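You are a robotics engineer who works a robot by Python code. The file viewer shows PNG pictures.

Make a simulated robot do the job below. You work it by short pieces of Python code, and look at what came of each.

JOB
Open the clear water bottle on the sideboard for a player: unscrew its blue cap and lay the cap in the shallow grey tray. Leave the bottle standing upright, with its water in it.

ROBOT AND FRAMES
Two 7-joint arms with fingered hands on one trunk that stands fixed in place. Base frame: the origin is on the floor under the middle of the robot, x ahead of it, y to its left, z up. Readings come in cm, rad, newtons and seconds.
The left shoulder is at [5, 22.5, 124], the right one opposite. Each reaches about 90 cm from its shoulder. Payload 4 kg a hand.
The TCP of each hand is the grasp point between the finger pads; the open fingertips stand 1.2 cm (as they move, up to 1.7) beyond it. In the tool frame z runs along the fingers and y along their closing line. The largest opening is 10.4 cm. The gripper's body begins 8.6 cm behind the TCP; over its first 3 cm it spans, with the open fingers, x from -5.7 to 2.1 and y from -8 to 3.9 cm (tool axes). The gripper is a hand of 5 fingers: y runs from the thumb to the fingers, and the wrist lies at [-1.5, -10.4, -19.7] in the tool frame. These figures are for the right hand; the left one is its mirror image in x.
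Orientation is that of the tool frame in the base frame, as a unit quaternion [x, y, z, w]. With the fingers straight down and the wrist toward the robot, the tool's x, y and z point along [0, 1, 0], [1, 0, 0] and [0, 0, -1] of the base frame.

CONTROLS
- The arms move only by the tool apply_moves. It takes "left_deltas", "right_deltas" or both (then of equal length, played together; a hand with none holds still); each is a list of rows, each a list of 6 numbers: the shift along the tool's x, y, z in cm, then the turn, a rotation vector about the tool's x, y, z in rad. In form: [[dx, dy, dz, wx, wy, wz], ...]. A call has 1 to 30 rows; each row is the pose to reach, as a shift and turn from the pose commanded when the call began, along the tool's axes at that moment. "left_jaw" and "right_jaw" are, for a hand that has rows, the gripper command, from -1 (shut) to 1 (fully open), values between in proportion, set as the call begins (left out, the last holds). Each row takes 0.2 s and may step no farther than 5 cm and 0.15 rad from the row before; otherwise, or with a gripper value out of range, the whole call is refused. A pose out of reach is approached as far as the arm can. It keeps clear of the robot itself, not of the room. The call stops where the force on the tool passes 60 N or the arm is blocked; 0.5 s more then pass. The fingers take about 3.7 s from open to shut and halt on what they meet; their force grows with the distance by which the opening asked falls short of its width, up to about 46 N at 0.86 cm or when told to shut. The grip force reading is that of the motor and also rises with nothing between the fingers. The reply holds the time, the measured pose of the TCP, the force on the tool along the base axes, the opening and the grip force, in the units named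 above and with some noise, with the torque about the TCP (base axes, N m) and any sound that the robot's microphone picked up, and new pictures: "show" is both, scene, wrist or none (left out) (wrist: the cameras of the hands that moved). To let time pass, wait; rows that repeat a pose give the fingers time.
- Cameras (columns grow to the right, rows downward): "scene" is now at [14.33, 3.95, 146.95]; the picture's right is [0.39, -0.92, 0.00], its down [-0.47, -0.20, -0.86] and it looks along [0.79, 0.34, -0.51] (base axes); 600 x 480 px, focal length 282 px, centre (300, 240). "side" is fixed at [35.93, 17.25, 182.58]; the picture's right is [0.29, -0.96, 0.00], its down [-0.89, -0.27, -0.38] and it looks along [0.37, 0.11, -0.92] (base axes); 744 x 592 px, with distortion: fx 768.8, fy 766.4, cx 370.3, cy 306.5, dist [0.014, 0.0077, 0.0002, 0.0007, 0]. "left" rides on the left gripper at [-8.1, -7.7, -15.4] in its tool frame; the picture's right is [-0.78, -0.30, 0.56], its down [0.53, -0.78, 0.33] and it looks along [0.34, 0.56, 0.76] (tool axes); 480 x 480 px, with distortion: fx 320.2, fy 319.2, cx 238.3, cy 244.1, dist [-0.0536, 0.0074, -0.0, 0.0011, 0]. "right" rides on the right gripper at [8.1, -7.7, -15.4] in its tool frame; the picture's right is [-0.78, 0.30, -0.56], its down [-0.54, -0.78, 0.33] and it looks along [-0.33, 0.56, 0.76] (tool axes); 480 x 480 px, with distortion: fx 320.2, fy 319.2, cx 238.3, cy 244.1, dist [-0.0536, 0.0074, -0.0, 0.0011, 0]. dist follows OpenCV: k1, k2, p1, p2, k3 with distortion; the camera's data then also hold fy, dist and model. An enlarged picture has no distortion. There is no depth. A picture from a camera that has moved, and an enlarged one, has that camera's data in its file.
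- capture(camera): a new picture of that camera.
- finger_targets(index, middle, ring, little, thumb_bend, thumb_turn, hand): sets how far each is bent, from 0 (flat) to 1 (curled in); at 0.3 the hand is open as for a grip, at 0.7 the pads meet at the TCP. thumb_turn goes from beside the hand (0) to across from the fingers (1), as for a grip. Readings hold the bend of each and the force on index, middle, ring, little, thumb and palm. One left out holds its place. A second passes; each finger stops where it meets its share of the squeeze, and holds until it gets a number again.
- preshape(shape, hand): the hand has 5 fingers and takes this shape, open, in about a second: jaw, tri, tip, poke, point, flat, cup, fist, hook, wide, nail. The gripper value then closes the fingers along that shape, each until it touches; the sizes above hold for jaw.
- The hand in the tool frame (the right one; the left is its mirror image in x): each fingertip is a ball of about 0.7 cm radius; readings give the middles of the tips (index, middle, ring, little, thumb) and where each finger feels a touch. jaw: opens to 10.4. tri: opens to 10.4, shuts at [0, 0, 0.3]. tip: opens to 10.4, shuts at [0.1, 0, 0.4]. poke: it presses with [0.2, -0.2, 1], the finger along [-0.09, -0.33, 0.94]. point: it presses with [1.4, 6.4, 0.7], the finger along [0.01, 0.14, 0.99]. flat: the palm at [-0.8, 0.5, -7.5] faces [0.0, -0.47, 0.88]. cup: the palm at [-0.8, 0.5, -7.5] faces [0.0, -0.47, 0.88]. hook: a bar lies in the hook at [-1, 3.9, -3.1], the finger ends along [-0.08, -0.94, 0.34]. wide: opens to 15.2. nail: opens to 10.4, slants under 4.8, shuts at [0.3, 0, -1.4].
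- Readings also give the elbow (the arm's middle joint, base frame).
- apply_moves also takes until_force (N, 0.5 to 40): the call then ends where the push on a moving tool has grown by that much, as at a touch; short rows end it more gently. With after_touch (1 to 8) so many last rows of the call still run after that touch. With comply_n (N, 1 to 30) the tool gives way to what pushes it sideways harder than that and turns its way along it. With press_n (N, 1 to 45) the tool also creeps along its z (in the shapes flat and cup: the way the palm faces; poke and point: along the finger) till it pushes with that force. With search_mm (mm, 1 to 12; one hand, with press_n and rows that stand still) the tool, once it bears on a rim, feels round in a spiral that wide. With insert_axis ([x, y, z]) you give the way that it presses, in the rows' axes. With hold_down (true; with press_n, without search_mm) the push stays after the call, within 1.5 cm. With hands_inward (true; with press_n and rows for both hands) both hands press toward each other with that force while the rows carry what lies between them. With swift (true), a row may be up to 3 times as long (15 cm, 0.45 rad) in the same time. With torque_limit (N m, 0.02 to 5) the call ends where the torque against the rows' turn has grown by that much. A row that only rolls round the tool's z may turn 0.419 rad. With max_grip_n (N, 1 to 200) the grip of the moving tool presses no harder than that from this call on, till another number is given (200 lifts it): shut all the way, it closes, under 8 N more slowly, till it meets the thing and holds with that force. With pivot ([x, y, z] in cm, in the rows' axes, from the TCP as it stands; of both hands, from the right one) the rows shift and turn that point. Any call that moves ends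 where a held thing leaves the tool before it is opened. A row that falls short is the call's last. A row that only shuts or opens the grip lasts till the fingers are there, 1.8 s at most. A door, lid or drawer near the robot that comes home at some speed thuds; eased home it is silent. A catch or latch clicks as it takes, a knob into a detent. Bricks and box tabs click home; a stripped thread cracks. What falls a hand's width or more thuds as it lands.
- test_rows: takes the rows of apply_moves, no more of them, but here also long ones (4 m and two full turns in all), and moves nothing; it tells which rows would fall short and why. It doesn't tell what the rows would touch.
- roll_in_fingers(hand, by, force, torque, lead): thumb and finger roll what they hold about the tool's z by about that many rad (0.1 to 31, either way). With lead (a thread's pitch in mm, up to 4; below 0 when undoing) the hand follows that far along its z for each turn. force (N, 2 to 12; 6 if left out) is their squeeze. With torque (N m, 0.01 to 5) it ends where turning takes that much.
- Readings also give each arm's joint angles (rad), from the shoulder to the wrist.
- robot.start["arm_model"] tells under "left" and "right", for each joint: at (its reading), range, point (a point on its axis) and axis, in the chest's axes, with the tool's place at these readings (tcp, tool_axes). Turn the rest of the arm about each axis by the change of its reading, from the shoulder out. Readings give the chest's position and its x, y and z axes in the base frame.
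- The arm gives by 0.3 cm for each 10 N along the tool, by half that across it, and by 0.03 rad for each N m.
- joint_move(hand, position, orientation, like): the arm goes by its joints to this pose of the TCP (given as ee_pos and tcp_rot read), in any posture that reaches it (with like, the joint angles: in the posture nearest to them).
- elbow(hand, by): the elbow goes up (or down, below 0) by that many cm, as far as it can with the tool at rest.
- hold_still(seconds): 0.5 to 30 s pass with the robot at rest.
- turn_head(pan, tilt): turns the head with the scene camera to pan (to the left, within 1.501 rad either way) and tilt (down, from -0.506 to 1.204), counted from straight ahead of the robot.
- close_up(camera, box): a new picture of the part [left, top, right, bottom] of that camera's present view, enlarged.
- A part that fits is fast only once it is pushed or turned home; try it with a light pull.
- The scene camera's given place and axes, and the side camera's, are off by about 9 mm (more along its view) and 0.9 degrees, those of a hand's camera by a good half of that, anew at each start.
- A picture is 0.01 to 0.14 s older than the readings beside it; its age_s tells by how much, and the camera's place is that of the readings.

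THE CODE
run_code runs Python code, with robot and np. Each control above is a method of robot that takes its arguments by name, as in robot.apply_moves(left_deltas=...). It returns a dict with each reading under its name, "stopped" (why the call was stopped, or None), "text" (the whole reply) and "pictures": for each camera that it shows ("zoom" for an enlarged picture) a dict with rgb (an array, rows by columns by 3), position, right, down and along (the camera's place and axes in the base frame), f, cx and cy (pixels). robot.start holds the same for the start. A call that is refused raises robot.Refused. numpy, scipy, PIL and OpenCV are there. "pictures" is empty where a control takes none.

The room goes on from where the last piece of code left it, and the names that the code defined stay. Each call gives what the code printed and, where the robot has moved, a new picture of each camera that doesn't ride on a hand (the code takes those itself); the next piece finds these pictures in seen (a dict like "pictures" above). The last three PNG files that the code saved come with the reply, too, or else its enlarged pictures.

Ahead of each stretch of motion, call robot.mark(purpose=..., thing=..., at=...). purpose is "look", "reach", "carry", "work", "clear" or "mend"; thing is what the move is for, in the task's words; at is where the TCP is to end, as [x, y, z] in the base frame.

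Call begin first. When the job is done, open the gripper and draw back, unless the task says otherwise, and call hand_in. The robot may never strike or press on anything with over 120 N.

Request:
begin()

```text
The code runs in /workdir/runs/start0.
time: 0.0
left_ee_pos: [36.69, 36.16, 129.23]
left_tcp_rot: [0.561, 0.828, 0.0, 0.001]
left_contact_force: [0.4, 0.2, -0.4]
left_torque: [0.01, 0.03, -0.03]
left_gripper_width: 10.38
left_grasp_force: 0.1
left_shape: jaw
left_bend: [0.3, 0.3, 0.3, 0.3, 0.3, 0.97]
left_finger forces: [0.1, 0.0, 0.1, 0.0, 0.0, 0.1]
left_fingertips: [[-0.63, 5.78, 0.34], [0.99, 5.91, 0.35], [2.77, 6.04, 0.0], [4.37, 5.71, -1.93], [0.01, -5.93, 0.24]]
left_joint angles: [0.262, 1.969, 0.438, 2.19, 1.747, -1.559, 1.068]
left_elbow: [2.92, 54.45, 138.47]
right_ee_pos: [53.54, -0.0, 120.88]
right_tcp_rot: [0.561, 0.828, 0.0, 0.001]
right_contact_force: [-0.5, 0.1, 0.1]
right_torque: [0.0, -0.01, 0.04]
right_gripper_width: 10.37
right_grasp_force: 0.1
right_shape: jaw
right_bend: [0.3, 0.3, 0.3, 0.3, 0.3, 0.97]
right_finger forces: [0.1, 0.0, 0.0, 0.0, 0.0, 0.1]
right_fingertips: [[0.67, 5.8, 0.2], [-1.14, 5.86, 0.42], [-2.77, 5.86, 0.0], [-4.27, 5.65, -1.96], [0.02, -5.88, 0.27]]
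right_joint angles: [1.63, 0.405, -1.154, 1.773, 1.18, -1.614, 0.904]
right_elbow: [37.66, -34.39, 126.77]
chest position: [-0.05, 0.03, 124.06]
chest axes: [[1.0, 0.0, 0.0], [0.0, 1.0, 0.0], [0.0, 0.0, 1.0]]
head pan, tilt: [0.4, 0.531]
at 0 s; pictures: scene, side
```

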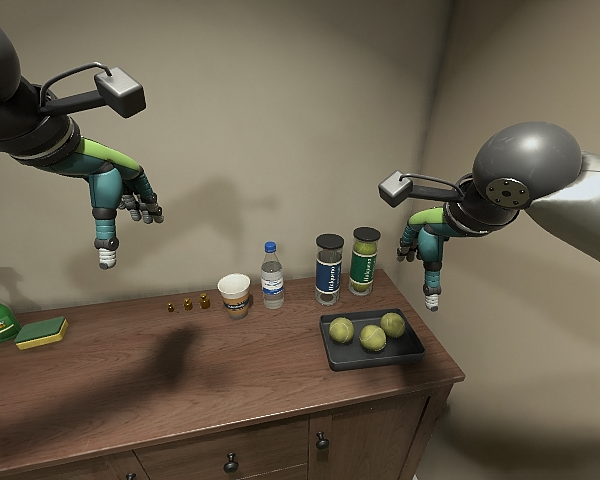

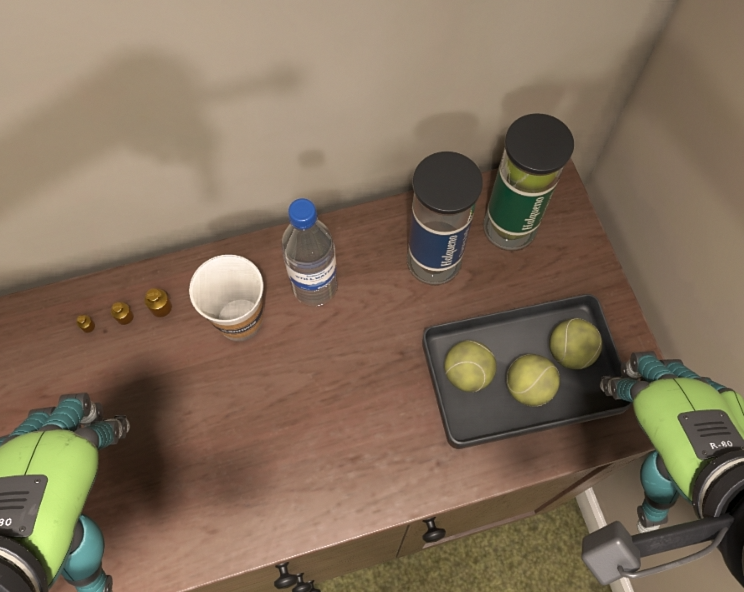

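```python
import numpy as np, json
from PIL import Image
print(robot.start.keys())
print(robot.start['arm_model'])
for k,v in robot.start['pictures'].items():
    print(k,{a:b for a,b in v.items() if a!='rgb'})
z1=robot.close_up(camera='scene',box=[223,230,323,330])
z2=robot.close_up(camera='side',box=[240,180,380,320])
z3=robot.close_up(camera='side',box=[400,270,660,470])
for z in (z1,z2,z3):
    print({a:b for a,b in z['pictures']['zoom'].items() if a!='rgb'}, z['pictures']['zoom']['rgb'].shape)
```

```text
dict_keys(['stopped', 'text', 'time', 'left_ee_pos', 'left_tcp_rot', 'left_contact_force', 'left_torque', 'left_gripper_width', 'left_grasp_force', 'left_shape', 'left_bend', 'left_finger forces', 'left_fingertips', 'left_joint angles', 'left_elbow', 'right_ee_pos', 'right_tcp_rot', 'right_contact_force', 'right_torque', 'right_gripper_width', 'right_grasp_force', 'right_shape', 'right_bend', 'right_finger forces', 'right_fingertips', 'right_joint angles', 'right_elbow', 'chest position', 'chest axes', 'head pan, tilt', 'pictures', 'arm_model'])
{'left': {'at': [0.26145, 1.96803, 0.43825, 2.18986, 1.7469, -1.5591, 1.06814], 'range': [[-1.15192, 2.96706], [-0.40143, 2.56563], [-2.56563, 2.56563], [0.03491, 2.51327], [-2.86234, 2.86234], [-2.00713, 2.00713], [-3.00197, 3.00197]], 'point': [[5.0, 15.5, 0.0], [5.0, 22.5, 0.0], [3.95, 32.18, 3.92], [3.05, 54.45, 14.3], [11.05, 48.7, 18.6], [26.49, 33.69, 24.92], [29.57, 34.91, 20.52]], 'axis': [[0.0, -1.0, 0.0], [0.966, 0.0, 0.2585], [0.1, -0.9222, -0.3737], [0.6258, 0.3503, -0.6969], [-0.688, 0.6688, -0.2816], [-0.4714, -0.707, -0.5272], [-0.5597, -0.2222, 0.7984]], 'slides': [False, False, False, False, False, False, False], 'tcp': [36.76, 36.15, 5.2], 'tool_axes': [[-0.3701, 0.929, -0.0009], [0.929, 0.3701, 0.0004],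 [0.0008, -0.0007, -1.0]]}, 'right': {'at': [1.63066, 0.40492, -1.15331, 1.77378, 1.18037, -1.61426, 0.90408], 'range': [[-1.15192, 2.96706], [-0.40143, 2.56563], [-2.56563, 2.56563], [0.03491, 2.51327], [-2.86234, 2.86234], [-2.00713, 2.00713], [-3.00197, 3.00197]], 'point': [[5.0, -15.5, 0.0], [5.0, -22.5, 0.0], [14.63, -26.64, 0.58], [37.78, -34.61, 2.78], [41.23, -25.51, 7.35], [44.44, -5.26, 16.47], [47.52, -4.04, 12.08]], 'axis': [[0.0, -1.0, 0.0], [0.0599, 0.0, -0.9982], [0.9175, -0.394, 0.055], [-0.2142, -0.3727, 0.9029], [0.1433, 0.9023, 0.4065], [0.812, -0.342, 0.4729], [0.559, 0.2228, -0.7987]], 'slides': [False, False, False, False, False, False, False], 'tcp': [53.59, 0.0, -3.25], 'tool_axes': [[-0.3703, 0.9289, 0.0], [0.9289, 0.3703, 0.0], [0.0, 0.0, -1.0]]}}
scene {'position': array([ 14.33,   3.95, 146.95]), 'right': array([ 0.3899, -0.9209,  0.    ]), 'down': array([-0.4662, -0.1974, -0.8623]), 'along': array([ 0.7941,  0.3362, -0.5063]), 'f': 281.8, 'cx': 300.0, 'cy': 240.0, 'age_s': 0.03}
right {'position': array([ 43.48,   4.58, 136.2 ]), 'right': array([ 0.5617, -0.6114,  0.5574]), 'down': array([-0.5247, -0.7841, -0.3313]), 'along': array([ 0.6397, -0.1064, -0.7612]), 'f': 320.2, 'cx': 238.3, 'cy': 244.1, 'fy': 319.2, 'dist': array([-0.0536,  0.0074, -0.    ,  0.0011,  0.    ]), 'model': 'radial', 'age_s': 0.023}
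left {'position': array([ 32.56,  25.76, 144.62]), 'right': array([ 0.0118, -0.8309, -0.5562]), 'down': array([-0.9192,  0.2101, -0.3333]), 'along': array([ 0.3938,  0.5152, -0.7613]), 'f': 320.2, 'cx': 238.3, 'cy': 244.1, 'fy': 319.2, 'dist': array([-0.0536,  0.0074, -0.    ,  0.0011,  0.    ]), 'model': 'radial', 'age_s': 0.034}
side {'position': array([ 35.93,  17.25, 182.58]), 'right': array([ 0.2871, -0.9579,  0.    ]), 'down': array([-0.8854, -0.2653, -0.3816]), 'along': array([ 0.3656,  0.1096, -0.9243]), 'f': 768.8, 'cx': 370.3, 'cy': 306.5, 'fy': 766.4, 'dist': array([0.014 , 0.0077, 0.0002, 0.0007, 0.    ]), 'model': 'radial', 'age_s': 0.044}
{'position': array([ 14.33,   3.95, 146.95]), 'right': array([ 0.3899, -0.9209,  0.    ]), 'down': array([-0.4662, -0.1974, -0.8623]), 'along': array([ 0.7941,  0.3362, -0.5063]), 'f': 1352.4, 'cx': 429.6, 'cy': 48.0, 'age_s': 0.03} (480, 600, 3)
{'position': array([ 35.93,  17.25, 182.58]), 'right': array([ 0.2871, -0.9579,  0.    ]), 'down': array([-0.8854, -0.2653, -0.3816]), 'along': array([ 0.3656,  0.1096, -0.9243]), 'f': 3231.6, 'cx': 625.3, 'cy': 533.0, 'age_s': 0.044} (590, 744, 3)
{'position': array([ 35.93,  17.25, 182.58]), 'right': array([ 0.2871, -0.9579,  0.    ]), 'down': array([-0.8854, -0.2653, -0.3816]), 'along': array([ 0.3656,  0.1096, -0.9243]), 'f': 2206.7, 'cx': -85.2, 'cy': 112.3, 'age_s': 0.044} (590, 744, 3)
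at 0 s; pictures: 002_zoom.png, 003_zoom.png, 004_zoom.png
```

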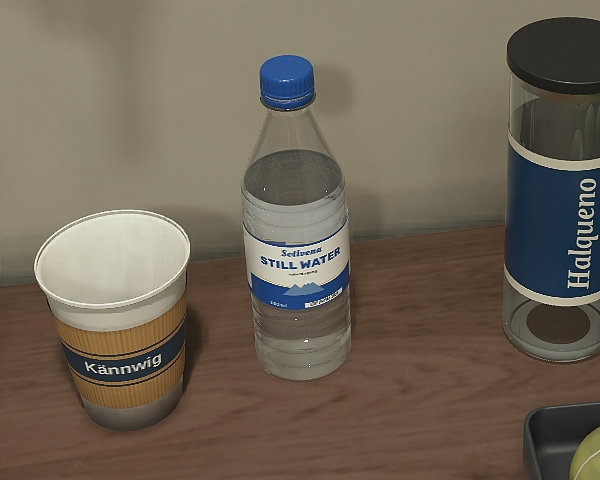

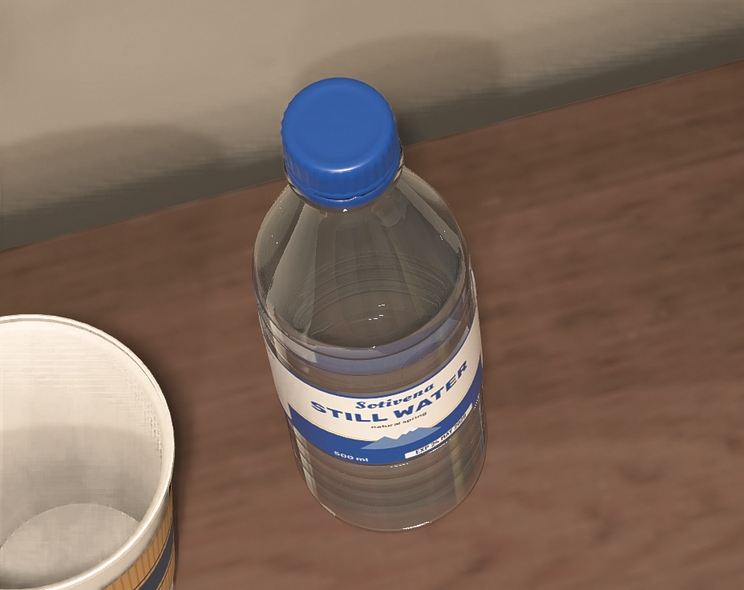

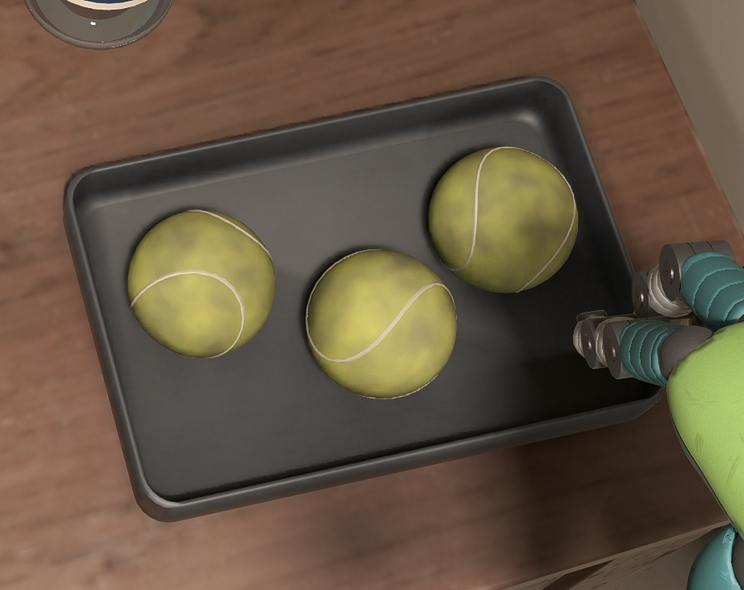

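```python
import cv2
from scipy.spatial.transform import Rotation as Rot
P0=robot.start['pictures']
Z1,Z2,Z3=[z['pictures']['zoom'] for z in (z1,z2,z3)]
def ray(c,u,v):
    f=c['f']; fy=c.get('fy',f)
    if 'dist' in c:
        K=np.array([[f,0,c['cx']],[0,fy,c['cy']],[0,0,1.]])
        x,y=cv2.undistortPoints(np.array([[[u,v]]],float),K,np.array(c['dist'],float))[0,0]
    else:
        x,y=(u-c['cx'])/f,(v-c['cy'])/fy
    d=np.array(c['along'])+x*np.array(c['right'])+y*np.array(c['down'])
    return np.array(c['position'],float),d/np.linalg.norm(d)
def proj(c,p):
    q=np.atleast_2d(p)-c['position']
    X=np.stack([q@c['right'],q@c['down'],q@c['along']],1)
    f=c['f']; fy=c.get('fy',f)
    K=np.array([[f,0,c['cx']],[0,fy,c['cy']],[0,0,1.]])
    uv,_=cv2.projectPoints(X,np.zeros(3),np.zeros(3),K,np.array(c.get('dist',np.zeros(5)),float))
    return uv[:,0]
def tri(*obs):
    A=np.zeros((3,3));b=np.zeros(3);rs=[]
    for c,u,v in obs:
        o,d=ray(c,u,v);M=np.eye(3)-np.outer(d,d);A+=M;b+=M@o;rs.append((o,M))
    p=np.linalg.solve(A,b)
    return p.round(2),[round(float(np.linalg.norm(M@(p-o))),2) for o,M in rs]
def onz(c,u,v,z):
    o,d=ray(c,u,v);return (o+d*(z-o[2])/d[2]).round(2)
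print('cap top',tri((Z1,286,68),(Z2,338,124)))
S,D=P0['scene'],P0['side']
print('blue can lid',tri((S,330,241),(D,447,180)))
print('green can lid',tri((S,366.5,233),(D,539.5,141)))
print('cup rim',tri((S,234,285),(D,227,288)))
print('ball',tri((S,341.5,330),(D,470,366)),tri((S,373,338),(D,533,380)),tri((S,392,325),(D,576,343)))
print('corner back',tri((S,383,268),(D,571,157)))
print('weights',tri((S,204,304),(D,159,305)),tri((S,170,310),(D,86,325)))
print('tray corner',tri((S,330,364),(D,452,443)),tri((S,321,315),(D,426,330)),tri((S,400,309),(D,594,297)))
Image.fromarray(np.hstack([P0['left']['rgb'],P0['right']['rgb']])).save('hands.png')
z4=robot.close_up(camera='scene',box=[280,215,480,405])
Image.fromarray(z4['pictures']['zoom']['rgb']).save('z4.png')
```

```text
cap top (array([ 75.64,  38.33, 104.66]), [0.92, 0.92])
blue can lid (array([ 84.69,  23.21, 104.27]), [0.76, 0.76])
green can lid (array([ 92.74,  13.99, 104.9 ]), [0.8, 0.8])
cup rim (array([68.1 , 47.09, 92.49]), [1.07, 1.07])
ball (array([69.6 , 14.21, 85.77]), [0.57, 0.57]) (array([70.2 ,  5.75, 85.72]), [0.43, 0.43]) (array([76.81,  1.5 , 85.88]), [0.56, 0.56])
corner back (array([106.59,   7.91,  84.03]), [0.93, 0.93])
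weights (array([66.46, 58.84, 82.07]), [1.29, 1.29]) (array([60.83, 67.96, 81.06]), [1.41, 1.41])
tray corner (array([59.23, 14.01, 84.37]), [0.71, 0.71]) (array([72.72, 21.19, 85.88]), [0.7, 0.7]) (array([84.17,  0.26, 85.89]), [0.39, 0.39])
at 0 s; pictures: hands.png, z4.png
```

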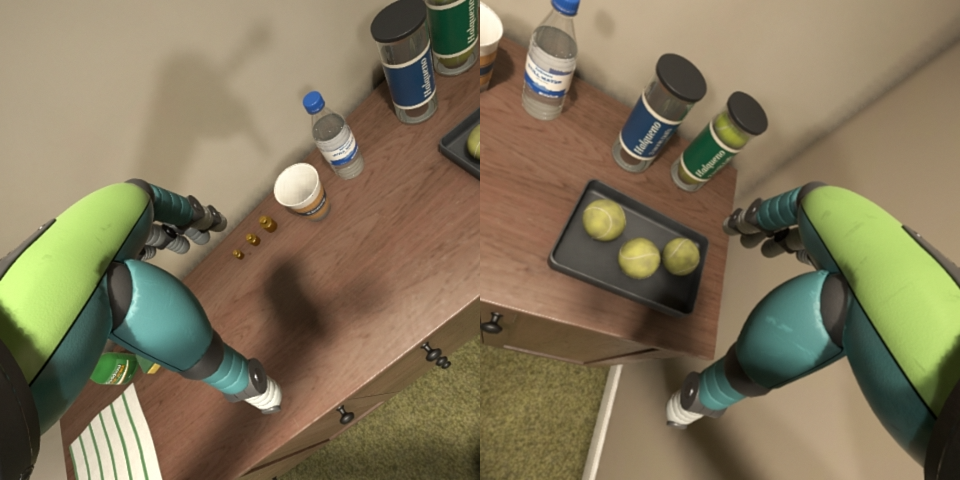

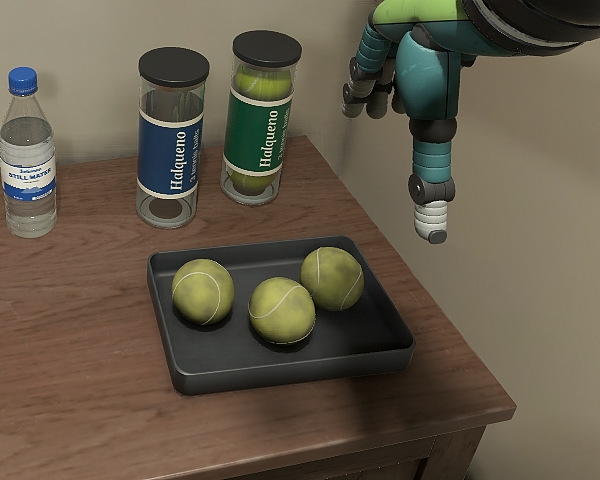

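```python
Z4=z4['pictures']['zoom']
def cu(cam,box,name=None):
    z=robot.close_up(camera=cam,box=box)['pictures']['zoom']
    if name: Image.fromarray(z['rgb']).save(name)
    return z
Z5=cu('left',[260,80,400,220],'z5.png')
Z6=cu('right',[0,0,130,130],'z6.png')
Z7=cu('right',[55,40,335,320],'z7.png')
print(Z5['rgb'].shape)
```

```text
(480, 480, 3)
at 0 s; pictures: z5.png, z6.png, z7.png
```

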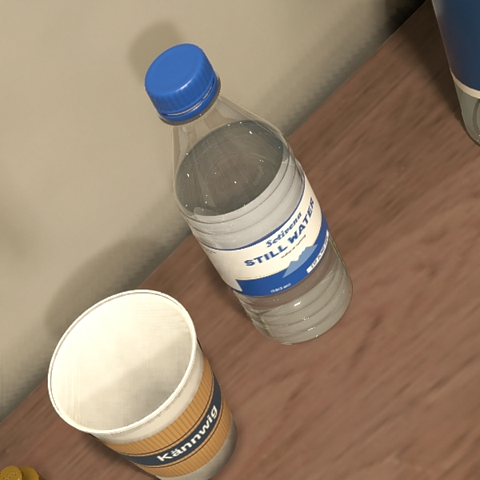

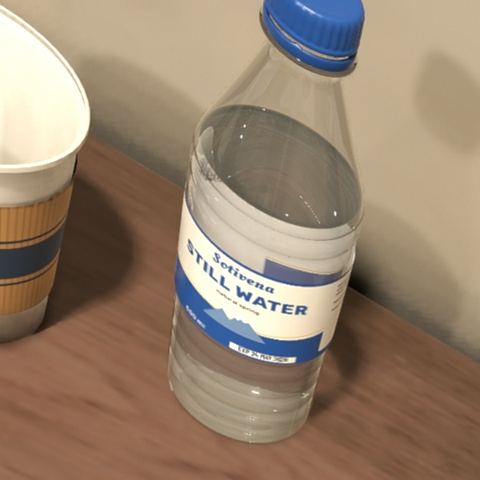

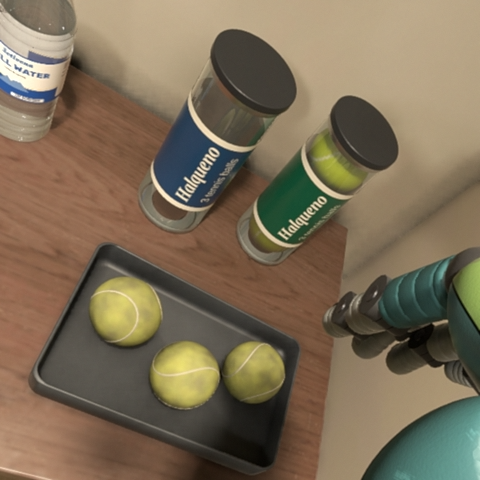

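```python
Z8=cu('left',[215,0,480,265],'z8.png')
Z9=cu('side',[390,100,630,290],'z9.png')
Z10=cu('side',[60,200,340,424],'z10.png')
```

```text
at 0 s; pictures: z8.png, z9.png, z10.png
```

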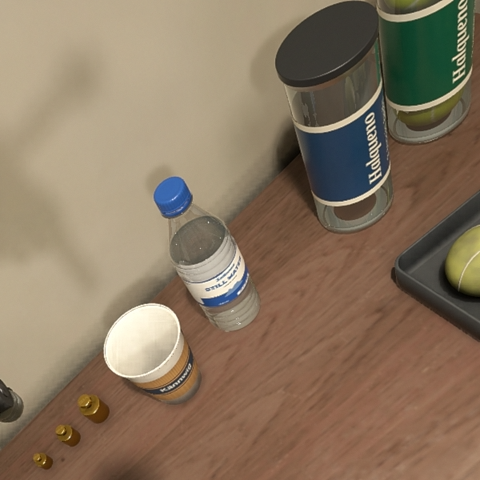

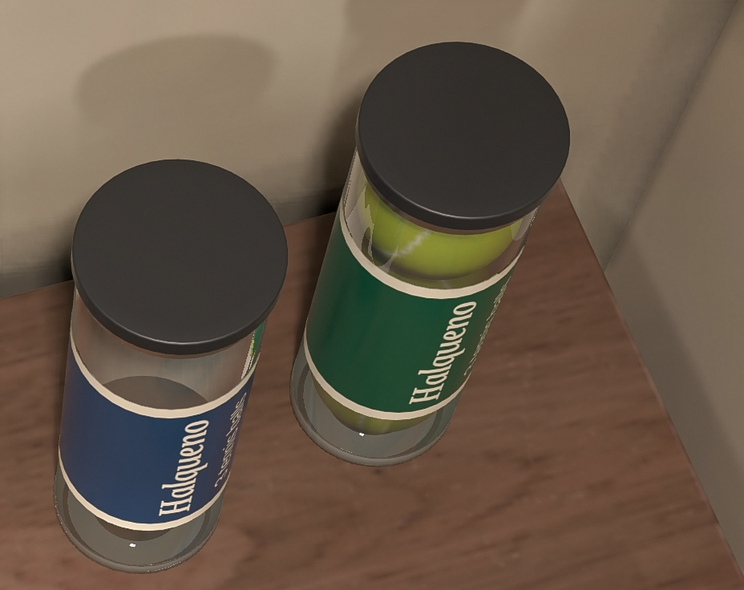

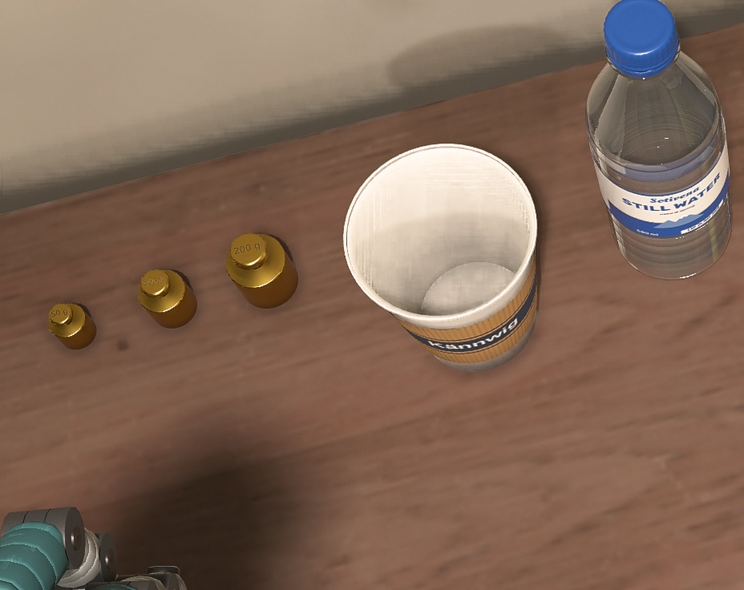

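```python
from scipy.optimize import least_squares
L0,R0=P0['left'],P0['right']
obs={
'cap':[('scene',Z1,286,67.5),('side',Z2,337.5,124),('left',Z5,177,69.5)],
'blue':[('scene',Z4,174,62),('side',Z9,180,251),('left',Z8,327,40),('right',Z7,254.5,68)],
'green':[('scene',Z4,267.5,46),('side',Z9,464,130),('right',Z7,365,130.5)],
'cup':[('scene',Z1,112,258),('side',Z10,441,233),('left',Z5,123,361)],
'b1':[('scene',Z4,203,291.5),('side',Z3,201,283),('right',Z7,125.5,311.5)],
'b2':[('scene',Z4,282,310.5),('side',Z3,381,324),('right',Z7,185,375)],
'b3':[('scene',Z4,332,279),('side',Z3,503,219.5),('right',Z7,254,372.5)],
'w1':[('side',Z10,247,249),('left',Z8,85.5,401)],
'w2':[('side',Z10,155,282),('left',Z8,61,430)],
'w3':[('side',Z10,60,314),('left',Z8,37.5,458)],
'W':[('scene',Z1,304,259),('side',Z2,399,411),('left',Z5,288,244),('right',Z6,245,295)],
'corner':[('scene',Z4,306,135),('right',Z7,347,228)],
}
cams=['scene','side','left','right']
sig={'scene':(0.6,0.009),'side':(0.6,0.009),'left':(0.33,0.005),'right':(0.33,0.005)}
def corr(c,x):
    # x: 6 params in camera's own axes
    B=np.stack([c['right'],c['down'],c['along']],1)
    B2=B@Rot.from_rotvec(x[3:]).as_matrix()
    d=dict(c); d['position']=np.array(c['position'])+B@x[:3]; d['right'],d['down'],d['along']=B2.T
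    return d
def BA(obs,extra=None):
    names=list(obs)
    x0=np.concatenate([np.zeros(24)]+[tri(*[(c,u,v) for _,c,u,v in obs[n]])[0] for n in names])
    def res(x):
        r=[]
        for i,k in enumerate(cams):
            r+=list(x[6*i:6*i+3]/sig[k][0]/np.array([1,1,1.5]))+list(x[6*i+3:6*i+6]/sig[k][1])
        for j,n in enumerate(names):
            p=x[24+3*j:27+3*j]
            for k,c,u,v in obs[n]:
                i=cams.index(k)
                r+=list((proj(corr(c,x[6*i:6*i+6]),p)[0]-[u,v])/(1.0+c['f']/2500))
        return np.array(r)
    s=least_squares(res,x0)
    cov=np.linalg.inv(s.jac.T@s.jac); sd=np.sqrt(np.diag(cov))
    C={k:s.x[6*i:6*i+6] for i,k in enumerate(cams)}
    pts={n:s.x[24+3*j:27+3*j] for j,n in enumerate(names)}
    print('cost',s.cost,len(s.fun)-len(x0))
    for k in C: print(k,C[k].round(3))
    for j,n in enumerate(names): print(n,pts[n].round(2),sd[24+3*j:27+3*j].round(2))
    return C,pts
C,pts=BA(obs)
```

```text
cost 17.9601072350142 32
scene [ 0.515 -0.285  0.629  0.006  0.009  0.008]
side [-0.204  0.151 -0.648 -0.006 -0.    -0.002]
left [ 0.115  0.227 -0.124 -0.002  0.004 -0.004]
right [ 0.003 -0.188  0.18   0.002 -0.002  0.004]
cap [ 74.45  37.11 106.55] [0.7  0.46 0.72]
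blue [ 82.68  22.25 106.81] [0.83 0.32 0.72]
green [ 91.24  13.29 106.4 ] [0.99 0.31 0.76]
cup [66.6  45.2  95.89] [0.62 0.58 0.9 ]
b1 [68.09 13.69 88.49] [0.67 0.3  1.07]
b2 [68.55  5.52 88.64] [0.69 0.33 1.1 ]
b3 [75.06  1.25 88.45] [0.82 0.37 1.13]
w1 [65.67 56.81 88.18] [0.73 0.88 1.37]
w2 [62.84 60.97 87.39] [0.7  0.98 1.44]
w3 [60.09 65.41 86.33] [0.68 1.09 1.52]
W [71.8  35.41 94.61] [0.69 0.45 0.91]
corner [108.08   8.08  83.5 ] [3.63 0.43 2.84]
at 0 s; pictures: none, as the robot has not moved
```

```python
def circ(c,r,n=60):
    t=np.linspace(0,2*np.pi,n)
    return np.array(c)+np.stack([r*np.cos(t),r*np.sin(t),0*t],1)
def draw(cam,polys,scale=1,col=(255,0,0)):
    im=cv2.resize(np.ascontiguousarray(cam['rgb']),None,fx=scale,fy=scale,interpolation=cv2.INTER_CUBIC)
    for p in polys:
        uv=proj(cam,p)*scale
        if len(uv)==1: cv2.circle(im,tuple(np.round(uv[0]).astype(int)),3,(0,255,0),1,cv2.LINE_AA)
        else: cv2.polylines(im,[np.round(uv*16).astype(np.int32)],False,col,1,cv2.LINE_AA,4)
    return im
bx,by,bz=pts['cap']
polys=[circ([bx,by,bz],1.5),circ([bx,by,bz-1.5],1.55),circ([bx,by,85.3],3.1),circ([bx,by,91.8],3.2),circ([bx,by,96.2],3.2),circ([bx,by,99],3.2)]
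a=draw(corr(Z1,C['scene']),polys);b=draw(corr(Z2,C['side']),polys);c=draw(corr(Z5,C['left']),polys);d=draw(corr(Z6,C['right']),polys)
Image.fromarray(np.hstack([a[:,150:450],c,d])).save('o1.png');Image.fromarray(b).save('o2.png')
Dc=corr(D,C['side']);Sc=corr(S,C['scene'])
zt=84.8
print('back edge',onz(Dc,0,296,zt),onz(Dc,400,194,zt),onz(Dc,571,157,zt))
print('front edge',onz(Dc,185,592,zt),onz(Dc,640,452,zt), onz(Sc,465,376,zt),onz(Sc,0,470,zt))
Z3c=corr(Z3,C['side'])
print('tray rim',[onz(Z3c,u,v,87.5) for u,v in [(65,172),(560,72),(675,395),(150,512)]])
Z7c=corr(Z7,C['right'])
print('tray rim',[onz(Z7c,u,v,87.5) for u,v in [(103,240),(302,342),(270,477),(27,383)]])
print('wall',tri((Sc,447,40),(Dc,676,10)))
```

```text
back edge [60.44 78.32 84.8 ] [92.14 29.81 84.8 ] [105.66   7.08  84.8 ]
front edge [31.96 39.35 84.8 ] [ 64.47 -10.    84.8 ] [ 68.97 -16.73  84.8 ] [16.06 63.56 84.8 ]
tray rim [array([71.87, 20.99, 87.5 ]), array([ 8.349e+01, -2.000e-02,  8.750e+01]), array([69.52, -7.78, 87.5 ]), array([57.69, 13.25, 87.5 ])]
tray rim [array([71.62, 21.15, 87.5 ]), array([8.377e+01, 6.000e-02, 8.750e+01]), array([69.18, -8.2 , 87.5 ]), array([57.23, 13.05, 87.5 ])]
wall (array([ 69.87,   6.59, 150.78]), [3.75, 3.75])
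at 0 s; pictures: o1.png, o2.png
```

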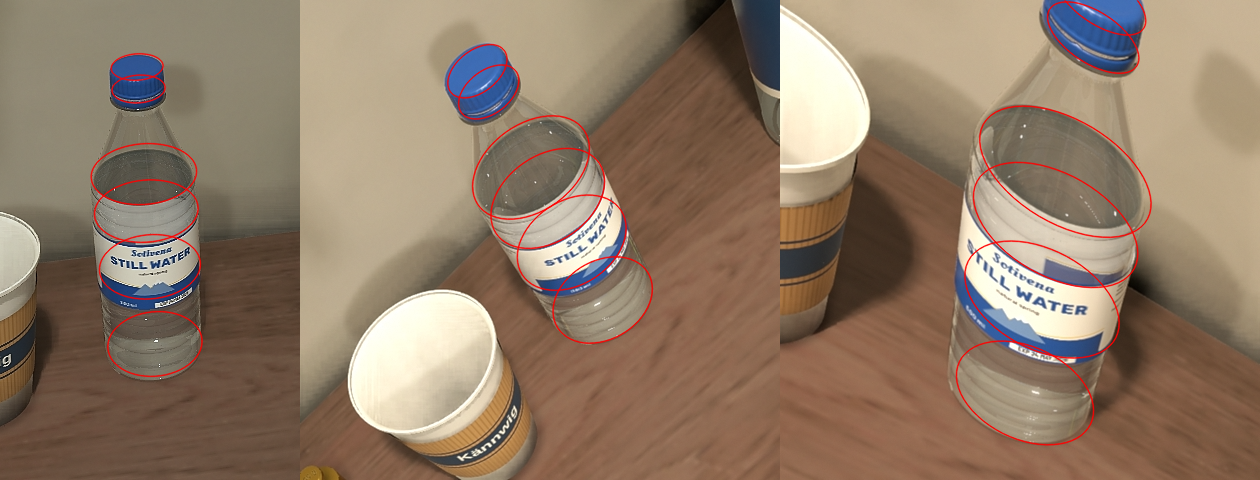

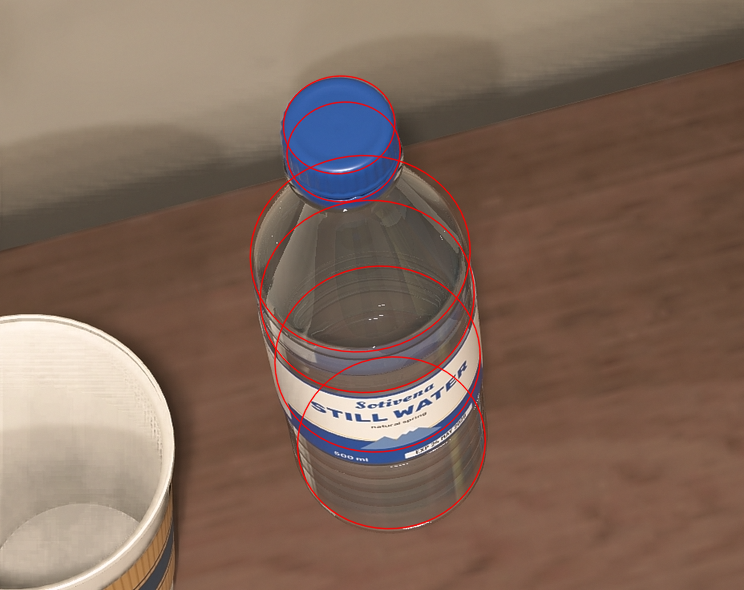

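```python
n_=np.array([0.838,0.546,0]);t_=np.array([-0.546,0.838,0])
for uv in [(577,497),(590,532)]:
    p=onz(Dc,*uv,0);print('skirting',p,p@t_)
Rc=corr(R0,C['right'])
for uv in [(128,370),(114,475)]:
    p=onz(Rc,*uv,0);print('skirting',p,p@t_)
Z10c=corr(Z10,C['side'])
print('cup r',[np.linalg.norm(onz(Z10c,u,v,95.8)[:2]-pts['cup'][:2]).round(2) for u,v in [(344,237),(538,228),(443,143)]])
H1=cu('scene',[60,130,210,280],'h1.png')
H2=cu('scene',[370,190,500,320],'h2.png')
H3=cu('side',[580,330,744,540],'h3.png')
```

```text
skirting [ 74.71 -21.28   0.  ] -58.6243
skirting [ 67.8  -25.61   0.  ] -58.47998
skirting [ 72.77 -20.44   0.  ] -56.86114
skirting [ 45.78 -43.93   0.  ] -61.80922
cup r [np.float64(4.59), np.float64(4.53), np.float64(4.77)]
at 0 s; pictures: h1.png, h2.png, h3.png
```

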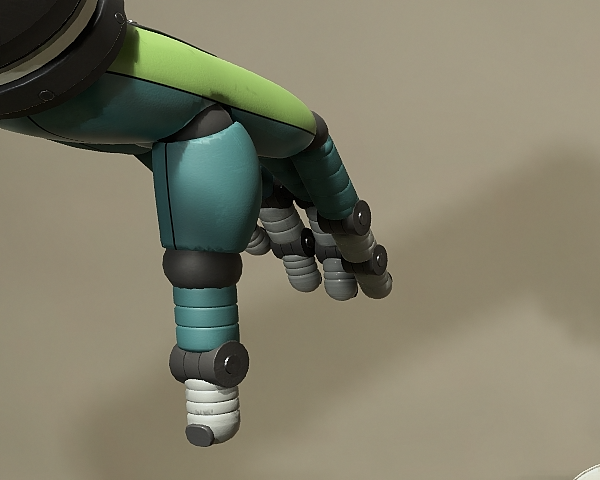

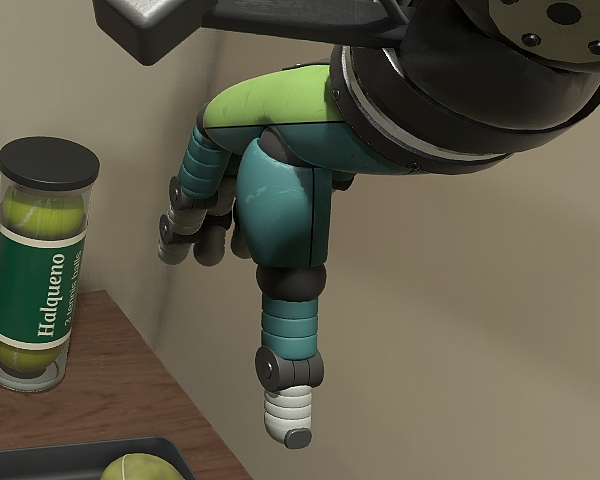

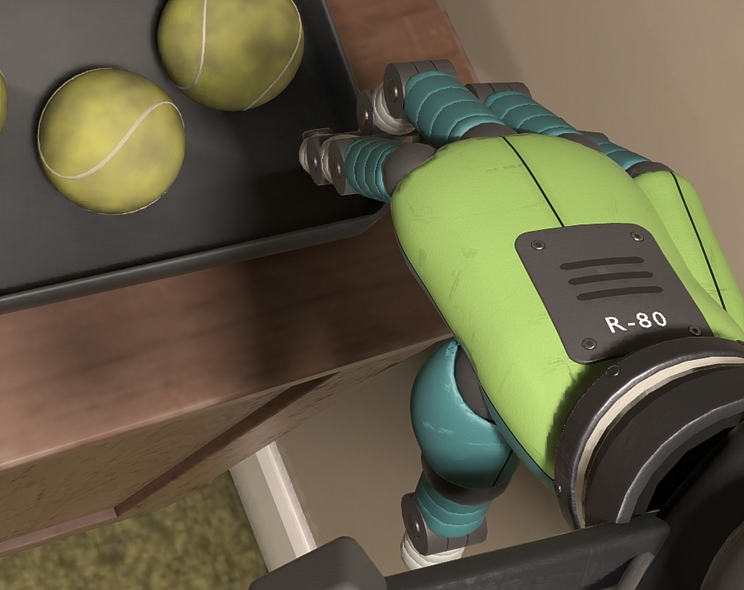

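```python
AM=robot.start['arm_model']; CH=np.array([0,0,124.0])
def fk(h,q,full=False):
    m=AM[h];R=np.eye(3);t=np.zeros(3);J=[];A=[]
    for i in range(7):
        p=np.array(m['point'][i]);a=np.array(m['axis'][i]);a=a/np.linalg.norm(a)
        J.append(R@p+t+CH);A.append(R@a)
        Ri=Rot.from_rotvec(a*(q[i]-m['at'][i])).as_matrix()
        t=t+R@(p-Ri@p);R=R@Ri
    P=R@np.array(m['tcp'])+t+CH;T=R@np.array(m['tool_axes']).T
    return (P,T,np.array(J),np.array(A)) if full else (P,T)
def ik(h,P,T,q0,it=60):
    q=np.array(q0,float);lo,hi=np.array(AM[h]['range']).T
    for _ in range(it):
        p,R,J,A=fk(h,q,True)
        e=np.r_[(P-p)/30,Rot.from_matrix(T@R.T).as_rotvec()]
        if np.linalg.norm(e)<1e-4:break
        Jm=np.vstack([np.cross(A,p-J).T/30,A.T])
        w=np.clip(np.minimum(q-lo,hi-q)/0.4,0.05,1)
        dq=w*(Jm*w).T.dot(np.linalg.solve((Jm*w)@(Jm*w).T+1e-3*np.eye(6),e))
        q=np.clip(q+dq*min(1,0.3/np.abs(dq).max()),lo,hi)
    return q,np.linalg.norm(e)
def Rside(al,ph):
    al,ph=np.radians([al,ph])
    z=np.array([np.cos(al)*np.cos(ph),np.sin(al)*np.cos(ph),-np.sin(ph)]);y=np.array([-np.sin(al),np.cos(al),0])
    return np.stack([np.cross(y,z),y,z],1)
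def Rtop(az):
    a=np.radians(az);y=np.array([np.cos(a),np.sin(a),0]);z=np.array([0,0,-1.])
    return np.stack([np.cross(y,z),y,z],1)
last=robot.start
cmd={h:(np.array(last[h+'_ee_pos'],float),Rot.from_quat(last[h+'_tcp_rot']).as_matrix()) for h in('left','right')}
def row(h,P,T):
    p0,R0_=cmd[h]
    return [float(v) for v in np.r_[R0_.T@(np.array(P)-p0),Rot.from_matrix(R0_.T@T).as_rotvec()]]
B=np.array([bx,by,0])
for al in (20,28,35,42):
    for ph in (0,15,25):
        T=Rside(al,ph);hz=Rside(al,0)[:,2]
        P=B+[0,0,96.5]+0.7*hz-0.5*T[:,1]
        q,e=ik('left',P,T,last['left_joint angles'],200)
        J=fk('left',q,True)[2]
        r=robot.test_rows(left_deltas=[row('left',P,T)])
        print(al,ph,q.round(2),round(e,3),'elbow',J[3].round(0),'wrist',J[5].round(0),r['text'])
```

```text
20 0 [-1.15  2.47  1.07  1.58  0.22 -1.85  3.  ] 1.25 elbow [ 31.  43. 135.] wrist [ 56.  21. 128.] left hand would fall short: row 1 (row 1: joint 1, 7 at its end (1 is at the shoulder); short by 19.6 cm and 0.803 rad; another posture of the arm reaches the last pose)
left fingertips at the last pose, as now bent (base frame): [[73.6, 42.4, 97.0], [73.7, 42.5, 95.3], [73.3, 42.5, 93.6], [71.6, 41.6, 92.1], [77.5, 31.4, 96.4]]
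20 15 [-1.15  2.56  0.97  1.43  0.53 -1.62  3.  ] 0.982 elbow [ 33.  40. 135.] wrist [ 59.  22. 127.] left hand would fall short: row 1 (row 1: joint 1, 7 at its end (1 is at the shoulder); short by 17.1 cm and 0.646 rad; another posture of the arm reaches the last pose)
left fingertips at the last pose, as now bent (base frame): [[73.8, 42.5, 96.9], [73.4, 42.4, 95.3], [72.6, 42.3, 93.7], [70.6, 41.2, 92.8], [77.5, 31.4, 96.4]]
20 25 [-1.15  2.57  0.88  1.34  0.74 -1.46  3.  ] 0.778 elbow [ 33.  40. 135.] wrist [ 61.  25. 125.] left hand would fall short: row 1 (row 1: joint 1, 7 at its end (1 is at the shoulder); short by 15.0 cm and 0.541 rad; another posture of the arm reaches the last pose)
left fingertips at the last pose, as now bent (base frame): [[73.8, 42.5, 96.9], [73.2, 42.4, 95.3], [72.2, 42.1, 93.9], [70.0, 41.0, 93.3], [77.5, 31.4, 96.3]]
28 0 [-1.15  2.53  1.11  1.51  0.28 -1.96  3.  ] 1.294 elbow [ 32.  41. 135.] wrist [ 57.  20. 130.] left hand would fall short: row 1 (row 1: joint 1, 7 at its end (1 is at the shoulder); short by 20.1 cm and 0.855 rad; another posture of the arm reaches the last pose)
left fingertips at the last pose, as now bent (base frame): [[72.9, 42.2, 97.0], [72.9, 42.4, 95.3], [72.5, 42.3, 93.6], [71.0, 41.1, 92.1], [78.3, 31.9, 96.4]]
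28 15 [-1.15  2.57  0.99  1.35  0.6  -1.7   3.  ] 1.003 elbow [ 33.  40. 135.] wrist [ 60.  23. 128.] left hand would fall short: row 1 (row 1: joint 1, 7 at its end (1 is at the shoulder); short by 17.9 cm and 0.716 rad; another posture of the arm reaches the last pose)
left fingertips at the last pose, as now bent (base frame): [[73.0, 42.3, 96.9], [72.7, 42.2, 95.3], [71.9, 41.9, 93.7], [70.1, 40.6, 92.8], [78.3, 31.9, 96.4]]
28 25 [-1.15  2.57  0.9   1.27  0.82 -1.54  3.  ] 0.816 elbow [ 33.  40. 135.] wrist [ 62.  26. 127.] left hand would fall short: row 1 (row 1: joint 1, 7 at its end (1 is at the shoulder); short by 16.1 cm and 0.611 rad; another posture of the arm reaches the last pose)
left fingertips at the last pose, as now bent (base frame): [[73.1, 42.3, 96.9], [72.5, 42.1, 95.3], [71.5, 41.7, 93.9], [69.5, 40.4, 93.3], [78.3, 31.9, 96.3]]
35 0 [-1.15  2.57  1.13  1.42  0.33 -2.01  3.  ] 1.313 elbow [ 33.  40. 136.] wrist [ 58.  19. 132.] left hand would fall short: row 1 (row 1: joint 1, 7 at its end (1 is at the shoulder); short by 20.8 cm and 0.908 rad; another posture of the arm reaches the last pose)
left fingertips at the last pose, as now bent (base frame): [[72.3, 42.0, 97.0], [72.3, 42.1, 95.3], [71.9, 42.0, 93.6], [70.5, 40.7, 92.1], [78.9, 32.4, 96.4]]
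35 15 [-1.15  2.57  1.01  1.29  0.67 -1.75  3.  ] 1.027 elbow [ 33.  40. 135.] wrist [ 61.  24. 130.] left hand would fall short: row 1 (row 1: joint 1, 7 at its end (1 is at the shoulder); short by 18.7 cm and 0.768 rad; another posture of the arm reaches the last pose)
left fingertips at the last pose, as now bent (base frame): [[72.4, 42.1, 96.9], [72.1, 42.0, 95.3], [71.3, 41.6, 93.7], [69.7, 40.1, 92.8], [78.9, 32.4, 96.4]]
35 25 [-1.15  2.57  0.91  1.21  0.89 -1.6   3.  ] 0.854 elbow [ 33.  40. 135.] wrist [ 63.  28. 128.] left hand would fall short: row 1 (row 1: joint 1, 7 at its end (1 is at the shoulder); short by 16.9 cm and 0.681 rad; another posture of the arm reaches the last pose)
left fingertips at the last pose, as now bent (base frame): [[72.5, 42.1, 96.9], [71.9, 41.9, 95.3], [70.9, 41.3, 93.9], [69.2, 39.7, 93.3], [78.9, 32.3, 96.3]]
42 0 [-1.15  2.57  1.12  1.34  0.39 -2.01  3.  ] 1.309 elbow [ 33.  40. 136.] wrist [ 60.  21. 133.] left hand would fall short: row 1 (row 1: joint 1, 7 at its end (1 is at the shoulder); short by 21.3 cm and 0.977 rad; no clear posture reaches the last pose from here; it does with the tool turned by [0.0, 0.0, -0.524] rad about the base axes)
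left fingertips at the last pose, as now bent (base frame): [[71.7, 41.7, 97.0], [71.7, 41.8, 95.3], [71.3, 41.6, 93.6], [70.1, 40.2, 92.1], [79.4, 32.9, 96.4]]
42 15 [-1.15  2.57  1.02  1.22  0.73 -1.8   3.  ] 1.054 elbow [ 33.  40. 135.] wrist [ 63.  26. 131.] left hand would fall short: row 1 (row 1: joint 1, 7 at its end (1 is at the shoulder); short by 19.4 cm and 0.838 rad; another posture of the arm reaches the last pose)
left fingertips at the last pose, as now bent (base frame): [[71.8, 41.8, 96.9], [71.5, 41.6, 95.3], [70.8, 41.2, 93.7], [69.3, 39.5, 92.8], [79.4, 32.9, 96.4]]
42 25 [-1.15  2.57  0.91  1.14  0.96 -1.65  3.  ] 0.896 elbow [ 33.  40. 135.] wrist [ 64.  29. 129.] left hand would fall short: row 1 (row 1: joint 1, 7 at its end (1 is at the shoulder); short by 17.7 cm and 0.75 rad; another posture of the arm reaches the last pose)
left fingertips at the last pose, as now bent (base frame): [[71.9, 41.8, 96.9], [71.3, 41.5, 95.3], [70.5, 40.9, 93.9], [68.9, 39.1, 93.3], [79.4, 32.9, 96.3]]
at 0 s; pictures: scene, side
```

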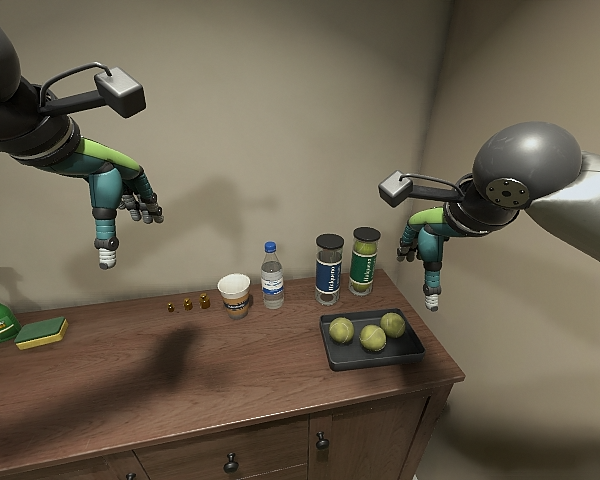

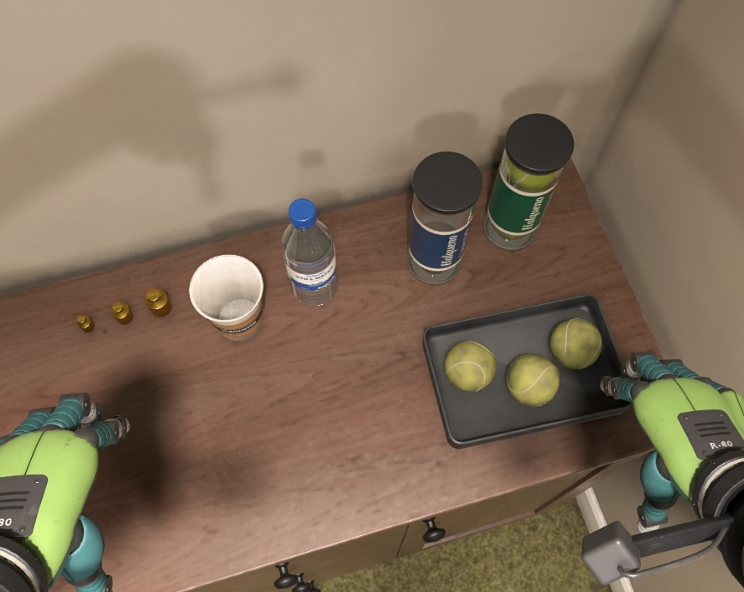

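```python
rng=np.random.default_rng(0)
def allik(h,P,T,N=60):
    lo,hi=np.array(AM[h]['range']).T;out=[]
    for _ in range(N):
        q,e=ik(h,P,T,rng.uniform(lo,hi),120)
        if e<1e-3: out.append(q)
    return out
def marg(h,q):
    lo,hi=np.array(AM[h]['range']).T;return np.minimum(q-lo,hi-q).min()
T=Rside(30,15);P=B+[0,0,96.5]+0.7*Rside(30,0)[:,2]-0.5*T[:,1]
s=allik('left',P,T)
s.sort(key=lambda q:(np.sign(q[5]),q[2]))
for q in s: print(q.round(2),round(marg('left',q),2),fk('left',q,True)[2][3].round(0))
print(last['left_joint angles'])
```

```text
[ 1.51  0.2  -2.48  0.86  0.86 -1.48 -2.61] 0.09 [ 39.  28. 120.]
[ 1.22  0.35 -1.67  0.86  0.14 -1.64 -2.9 ] 0.1 [ 37.  33. 112.]
[ 0.86  0.2  -0.68  0.86 -0.74 -1.52  3.  ] 0.0 [ 32.  28. 103.]
[ 0.86  0.2  -0.68  0.86 -0.74 -1.52  3.  ] 0.0 [ 32.  28. 103.]
[ 0.86  0.2  -0.68  0.86 -0.74 -1.52  3.  ] 0.0 [ 32.  28. 103.]
[ 0.86  0.2  -0.68  0.86 -0.74 -1.52  3.  ] 0.0 [ 32.  28. 103.]
[ 0.86  0.2  -0.68  0.86 -0.74 -1.52  3.  ] 0.0 [ 32.  28. 103.]
[ 0.84  0.17 -0.59  0.86 -0.83 -1.5   2.97] 0.03 [ 32.  27. 102.]
[ 0.81 -0.27  0.47  0.86 -1.84 -1.04  2.86] 0.13 [ 31.  14. 102.]
[ 0.82 -0.27  0.47  0.86 -1.85 -1.04  2.86] 0.13 [ 31.  14. 102.]
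[ 0.87 -0.34  0.68  0.86 -2.06 -0.95  2.9 ] 0.06 [ 31.  12. 104.]
[ 0.93 -0.4   0.9   0.86 -2.29 -0.88  2.97] 0.0 [ 32.  10. 105.]
[ 0.93 -0.4   0.9   0.86 -2.29 -0.88  2.97] 0.0 [ 32.  10. 105.]
[ 1.44 -0.4   2.25  0.86  2.42 -0.85 -2.66] 0.0 [ 37.  10. 119.]
[ 1.46 -0.39  2.29  0.86  2.37 -0.86 -2.64] 0.01 [ 38.  11. 119.]
[ 1.49 -0.36  2.41  0.86  2.24 -0.9  -2.6 ] 0.04 [ 38.  12. 120.]
[ 1.51 -0.34  2.48  0.86  2.17 -0.92 -2.58] 0.06 [ 38.  12. 120.]
[ 1.53 -0.32  2.54  0.86  2.1  -0.94 -2.56] 0.03 [ 39.  13. 121.]
[ 1.53  0.17 -2.57  0.86 -2.2   1.45  0.56] 0.0 [ 40.  27. 121.]
[ 1.29  0.34 -1.84  0.86 -2.85  1.63  0.31] 0.01 [ 37.  32. 114.]
[ 1.29  0.34 -1.83  0.86 -2.86  1.63  0.31] 0.01 [ 37.  32. 114.]
[ 1.29  0.34 -1.83  0.86 -2.86  1.63  0.31] 0.0 [ 37.  32. 114.]
[ 1.29  0.34 -1.83  0.86 -2.86  1.63  0.3 ] 0.0 [ 37.  32. 114.]
[ 1.29  0.34 -1.83  0.86 -2.86  1.63  0.3 ] 0.0 [ 37.  32. 114.]
[ 1.04  0.32 -1.19  0.86  2.86  1.63  0.05] 0.0 [ 34.  32. 107.]
[ 1.03  0.32 -1.19  0.86  2.86  1.63  0.05] 0.0 [ 34.  32. 107.]
[ 1.    0.31 -1.09  0.86  2.77  1.62  0.01] 0.1 [ 34.  31. 106.]
[ 0.83 -0.29  0.52  0.86  1.25  1.02 -0.27] 0.11 [ 31.  14. 102.]
[ 0.92 -0.39  0.86  0.86  0.89  0.89 -0.19] 0.01 [ 32.  10. 105.]
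[ 0.92 -0.39  0.86  0.86  0.89  0.89 -0.19] 0.01 [ 32.  10. 105.]
[ 0.92 -0.4   0.87  0.86  0.88  0.89 -0.18] 0.01 [ 32.  10. 105.]
[ 0.92 -0.4   0.88  0.86  0.87  0.89 -0.18] 0.0 [ 32.  10. 105.]
[ 1.53 -0.32  2.54  0.86 -1.04  0.94  0.58] 0.03 [ 39.  13. 121.]
[ 1.53 -0.32  2.54  0.86 -1.04  0.94  0.58] 0.03 [ 39.  13. 121.]
[0.262, 1.969, 0.438, 2.19, 1.747, -1.559, 1.068]
at 0 s; pictures: none, as the robot has not moved
```

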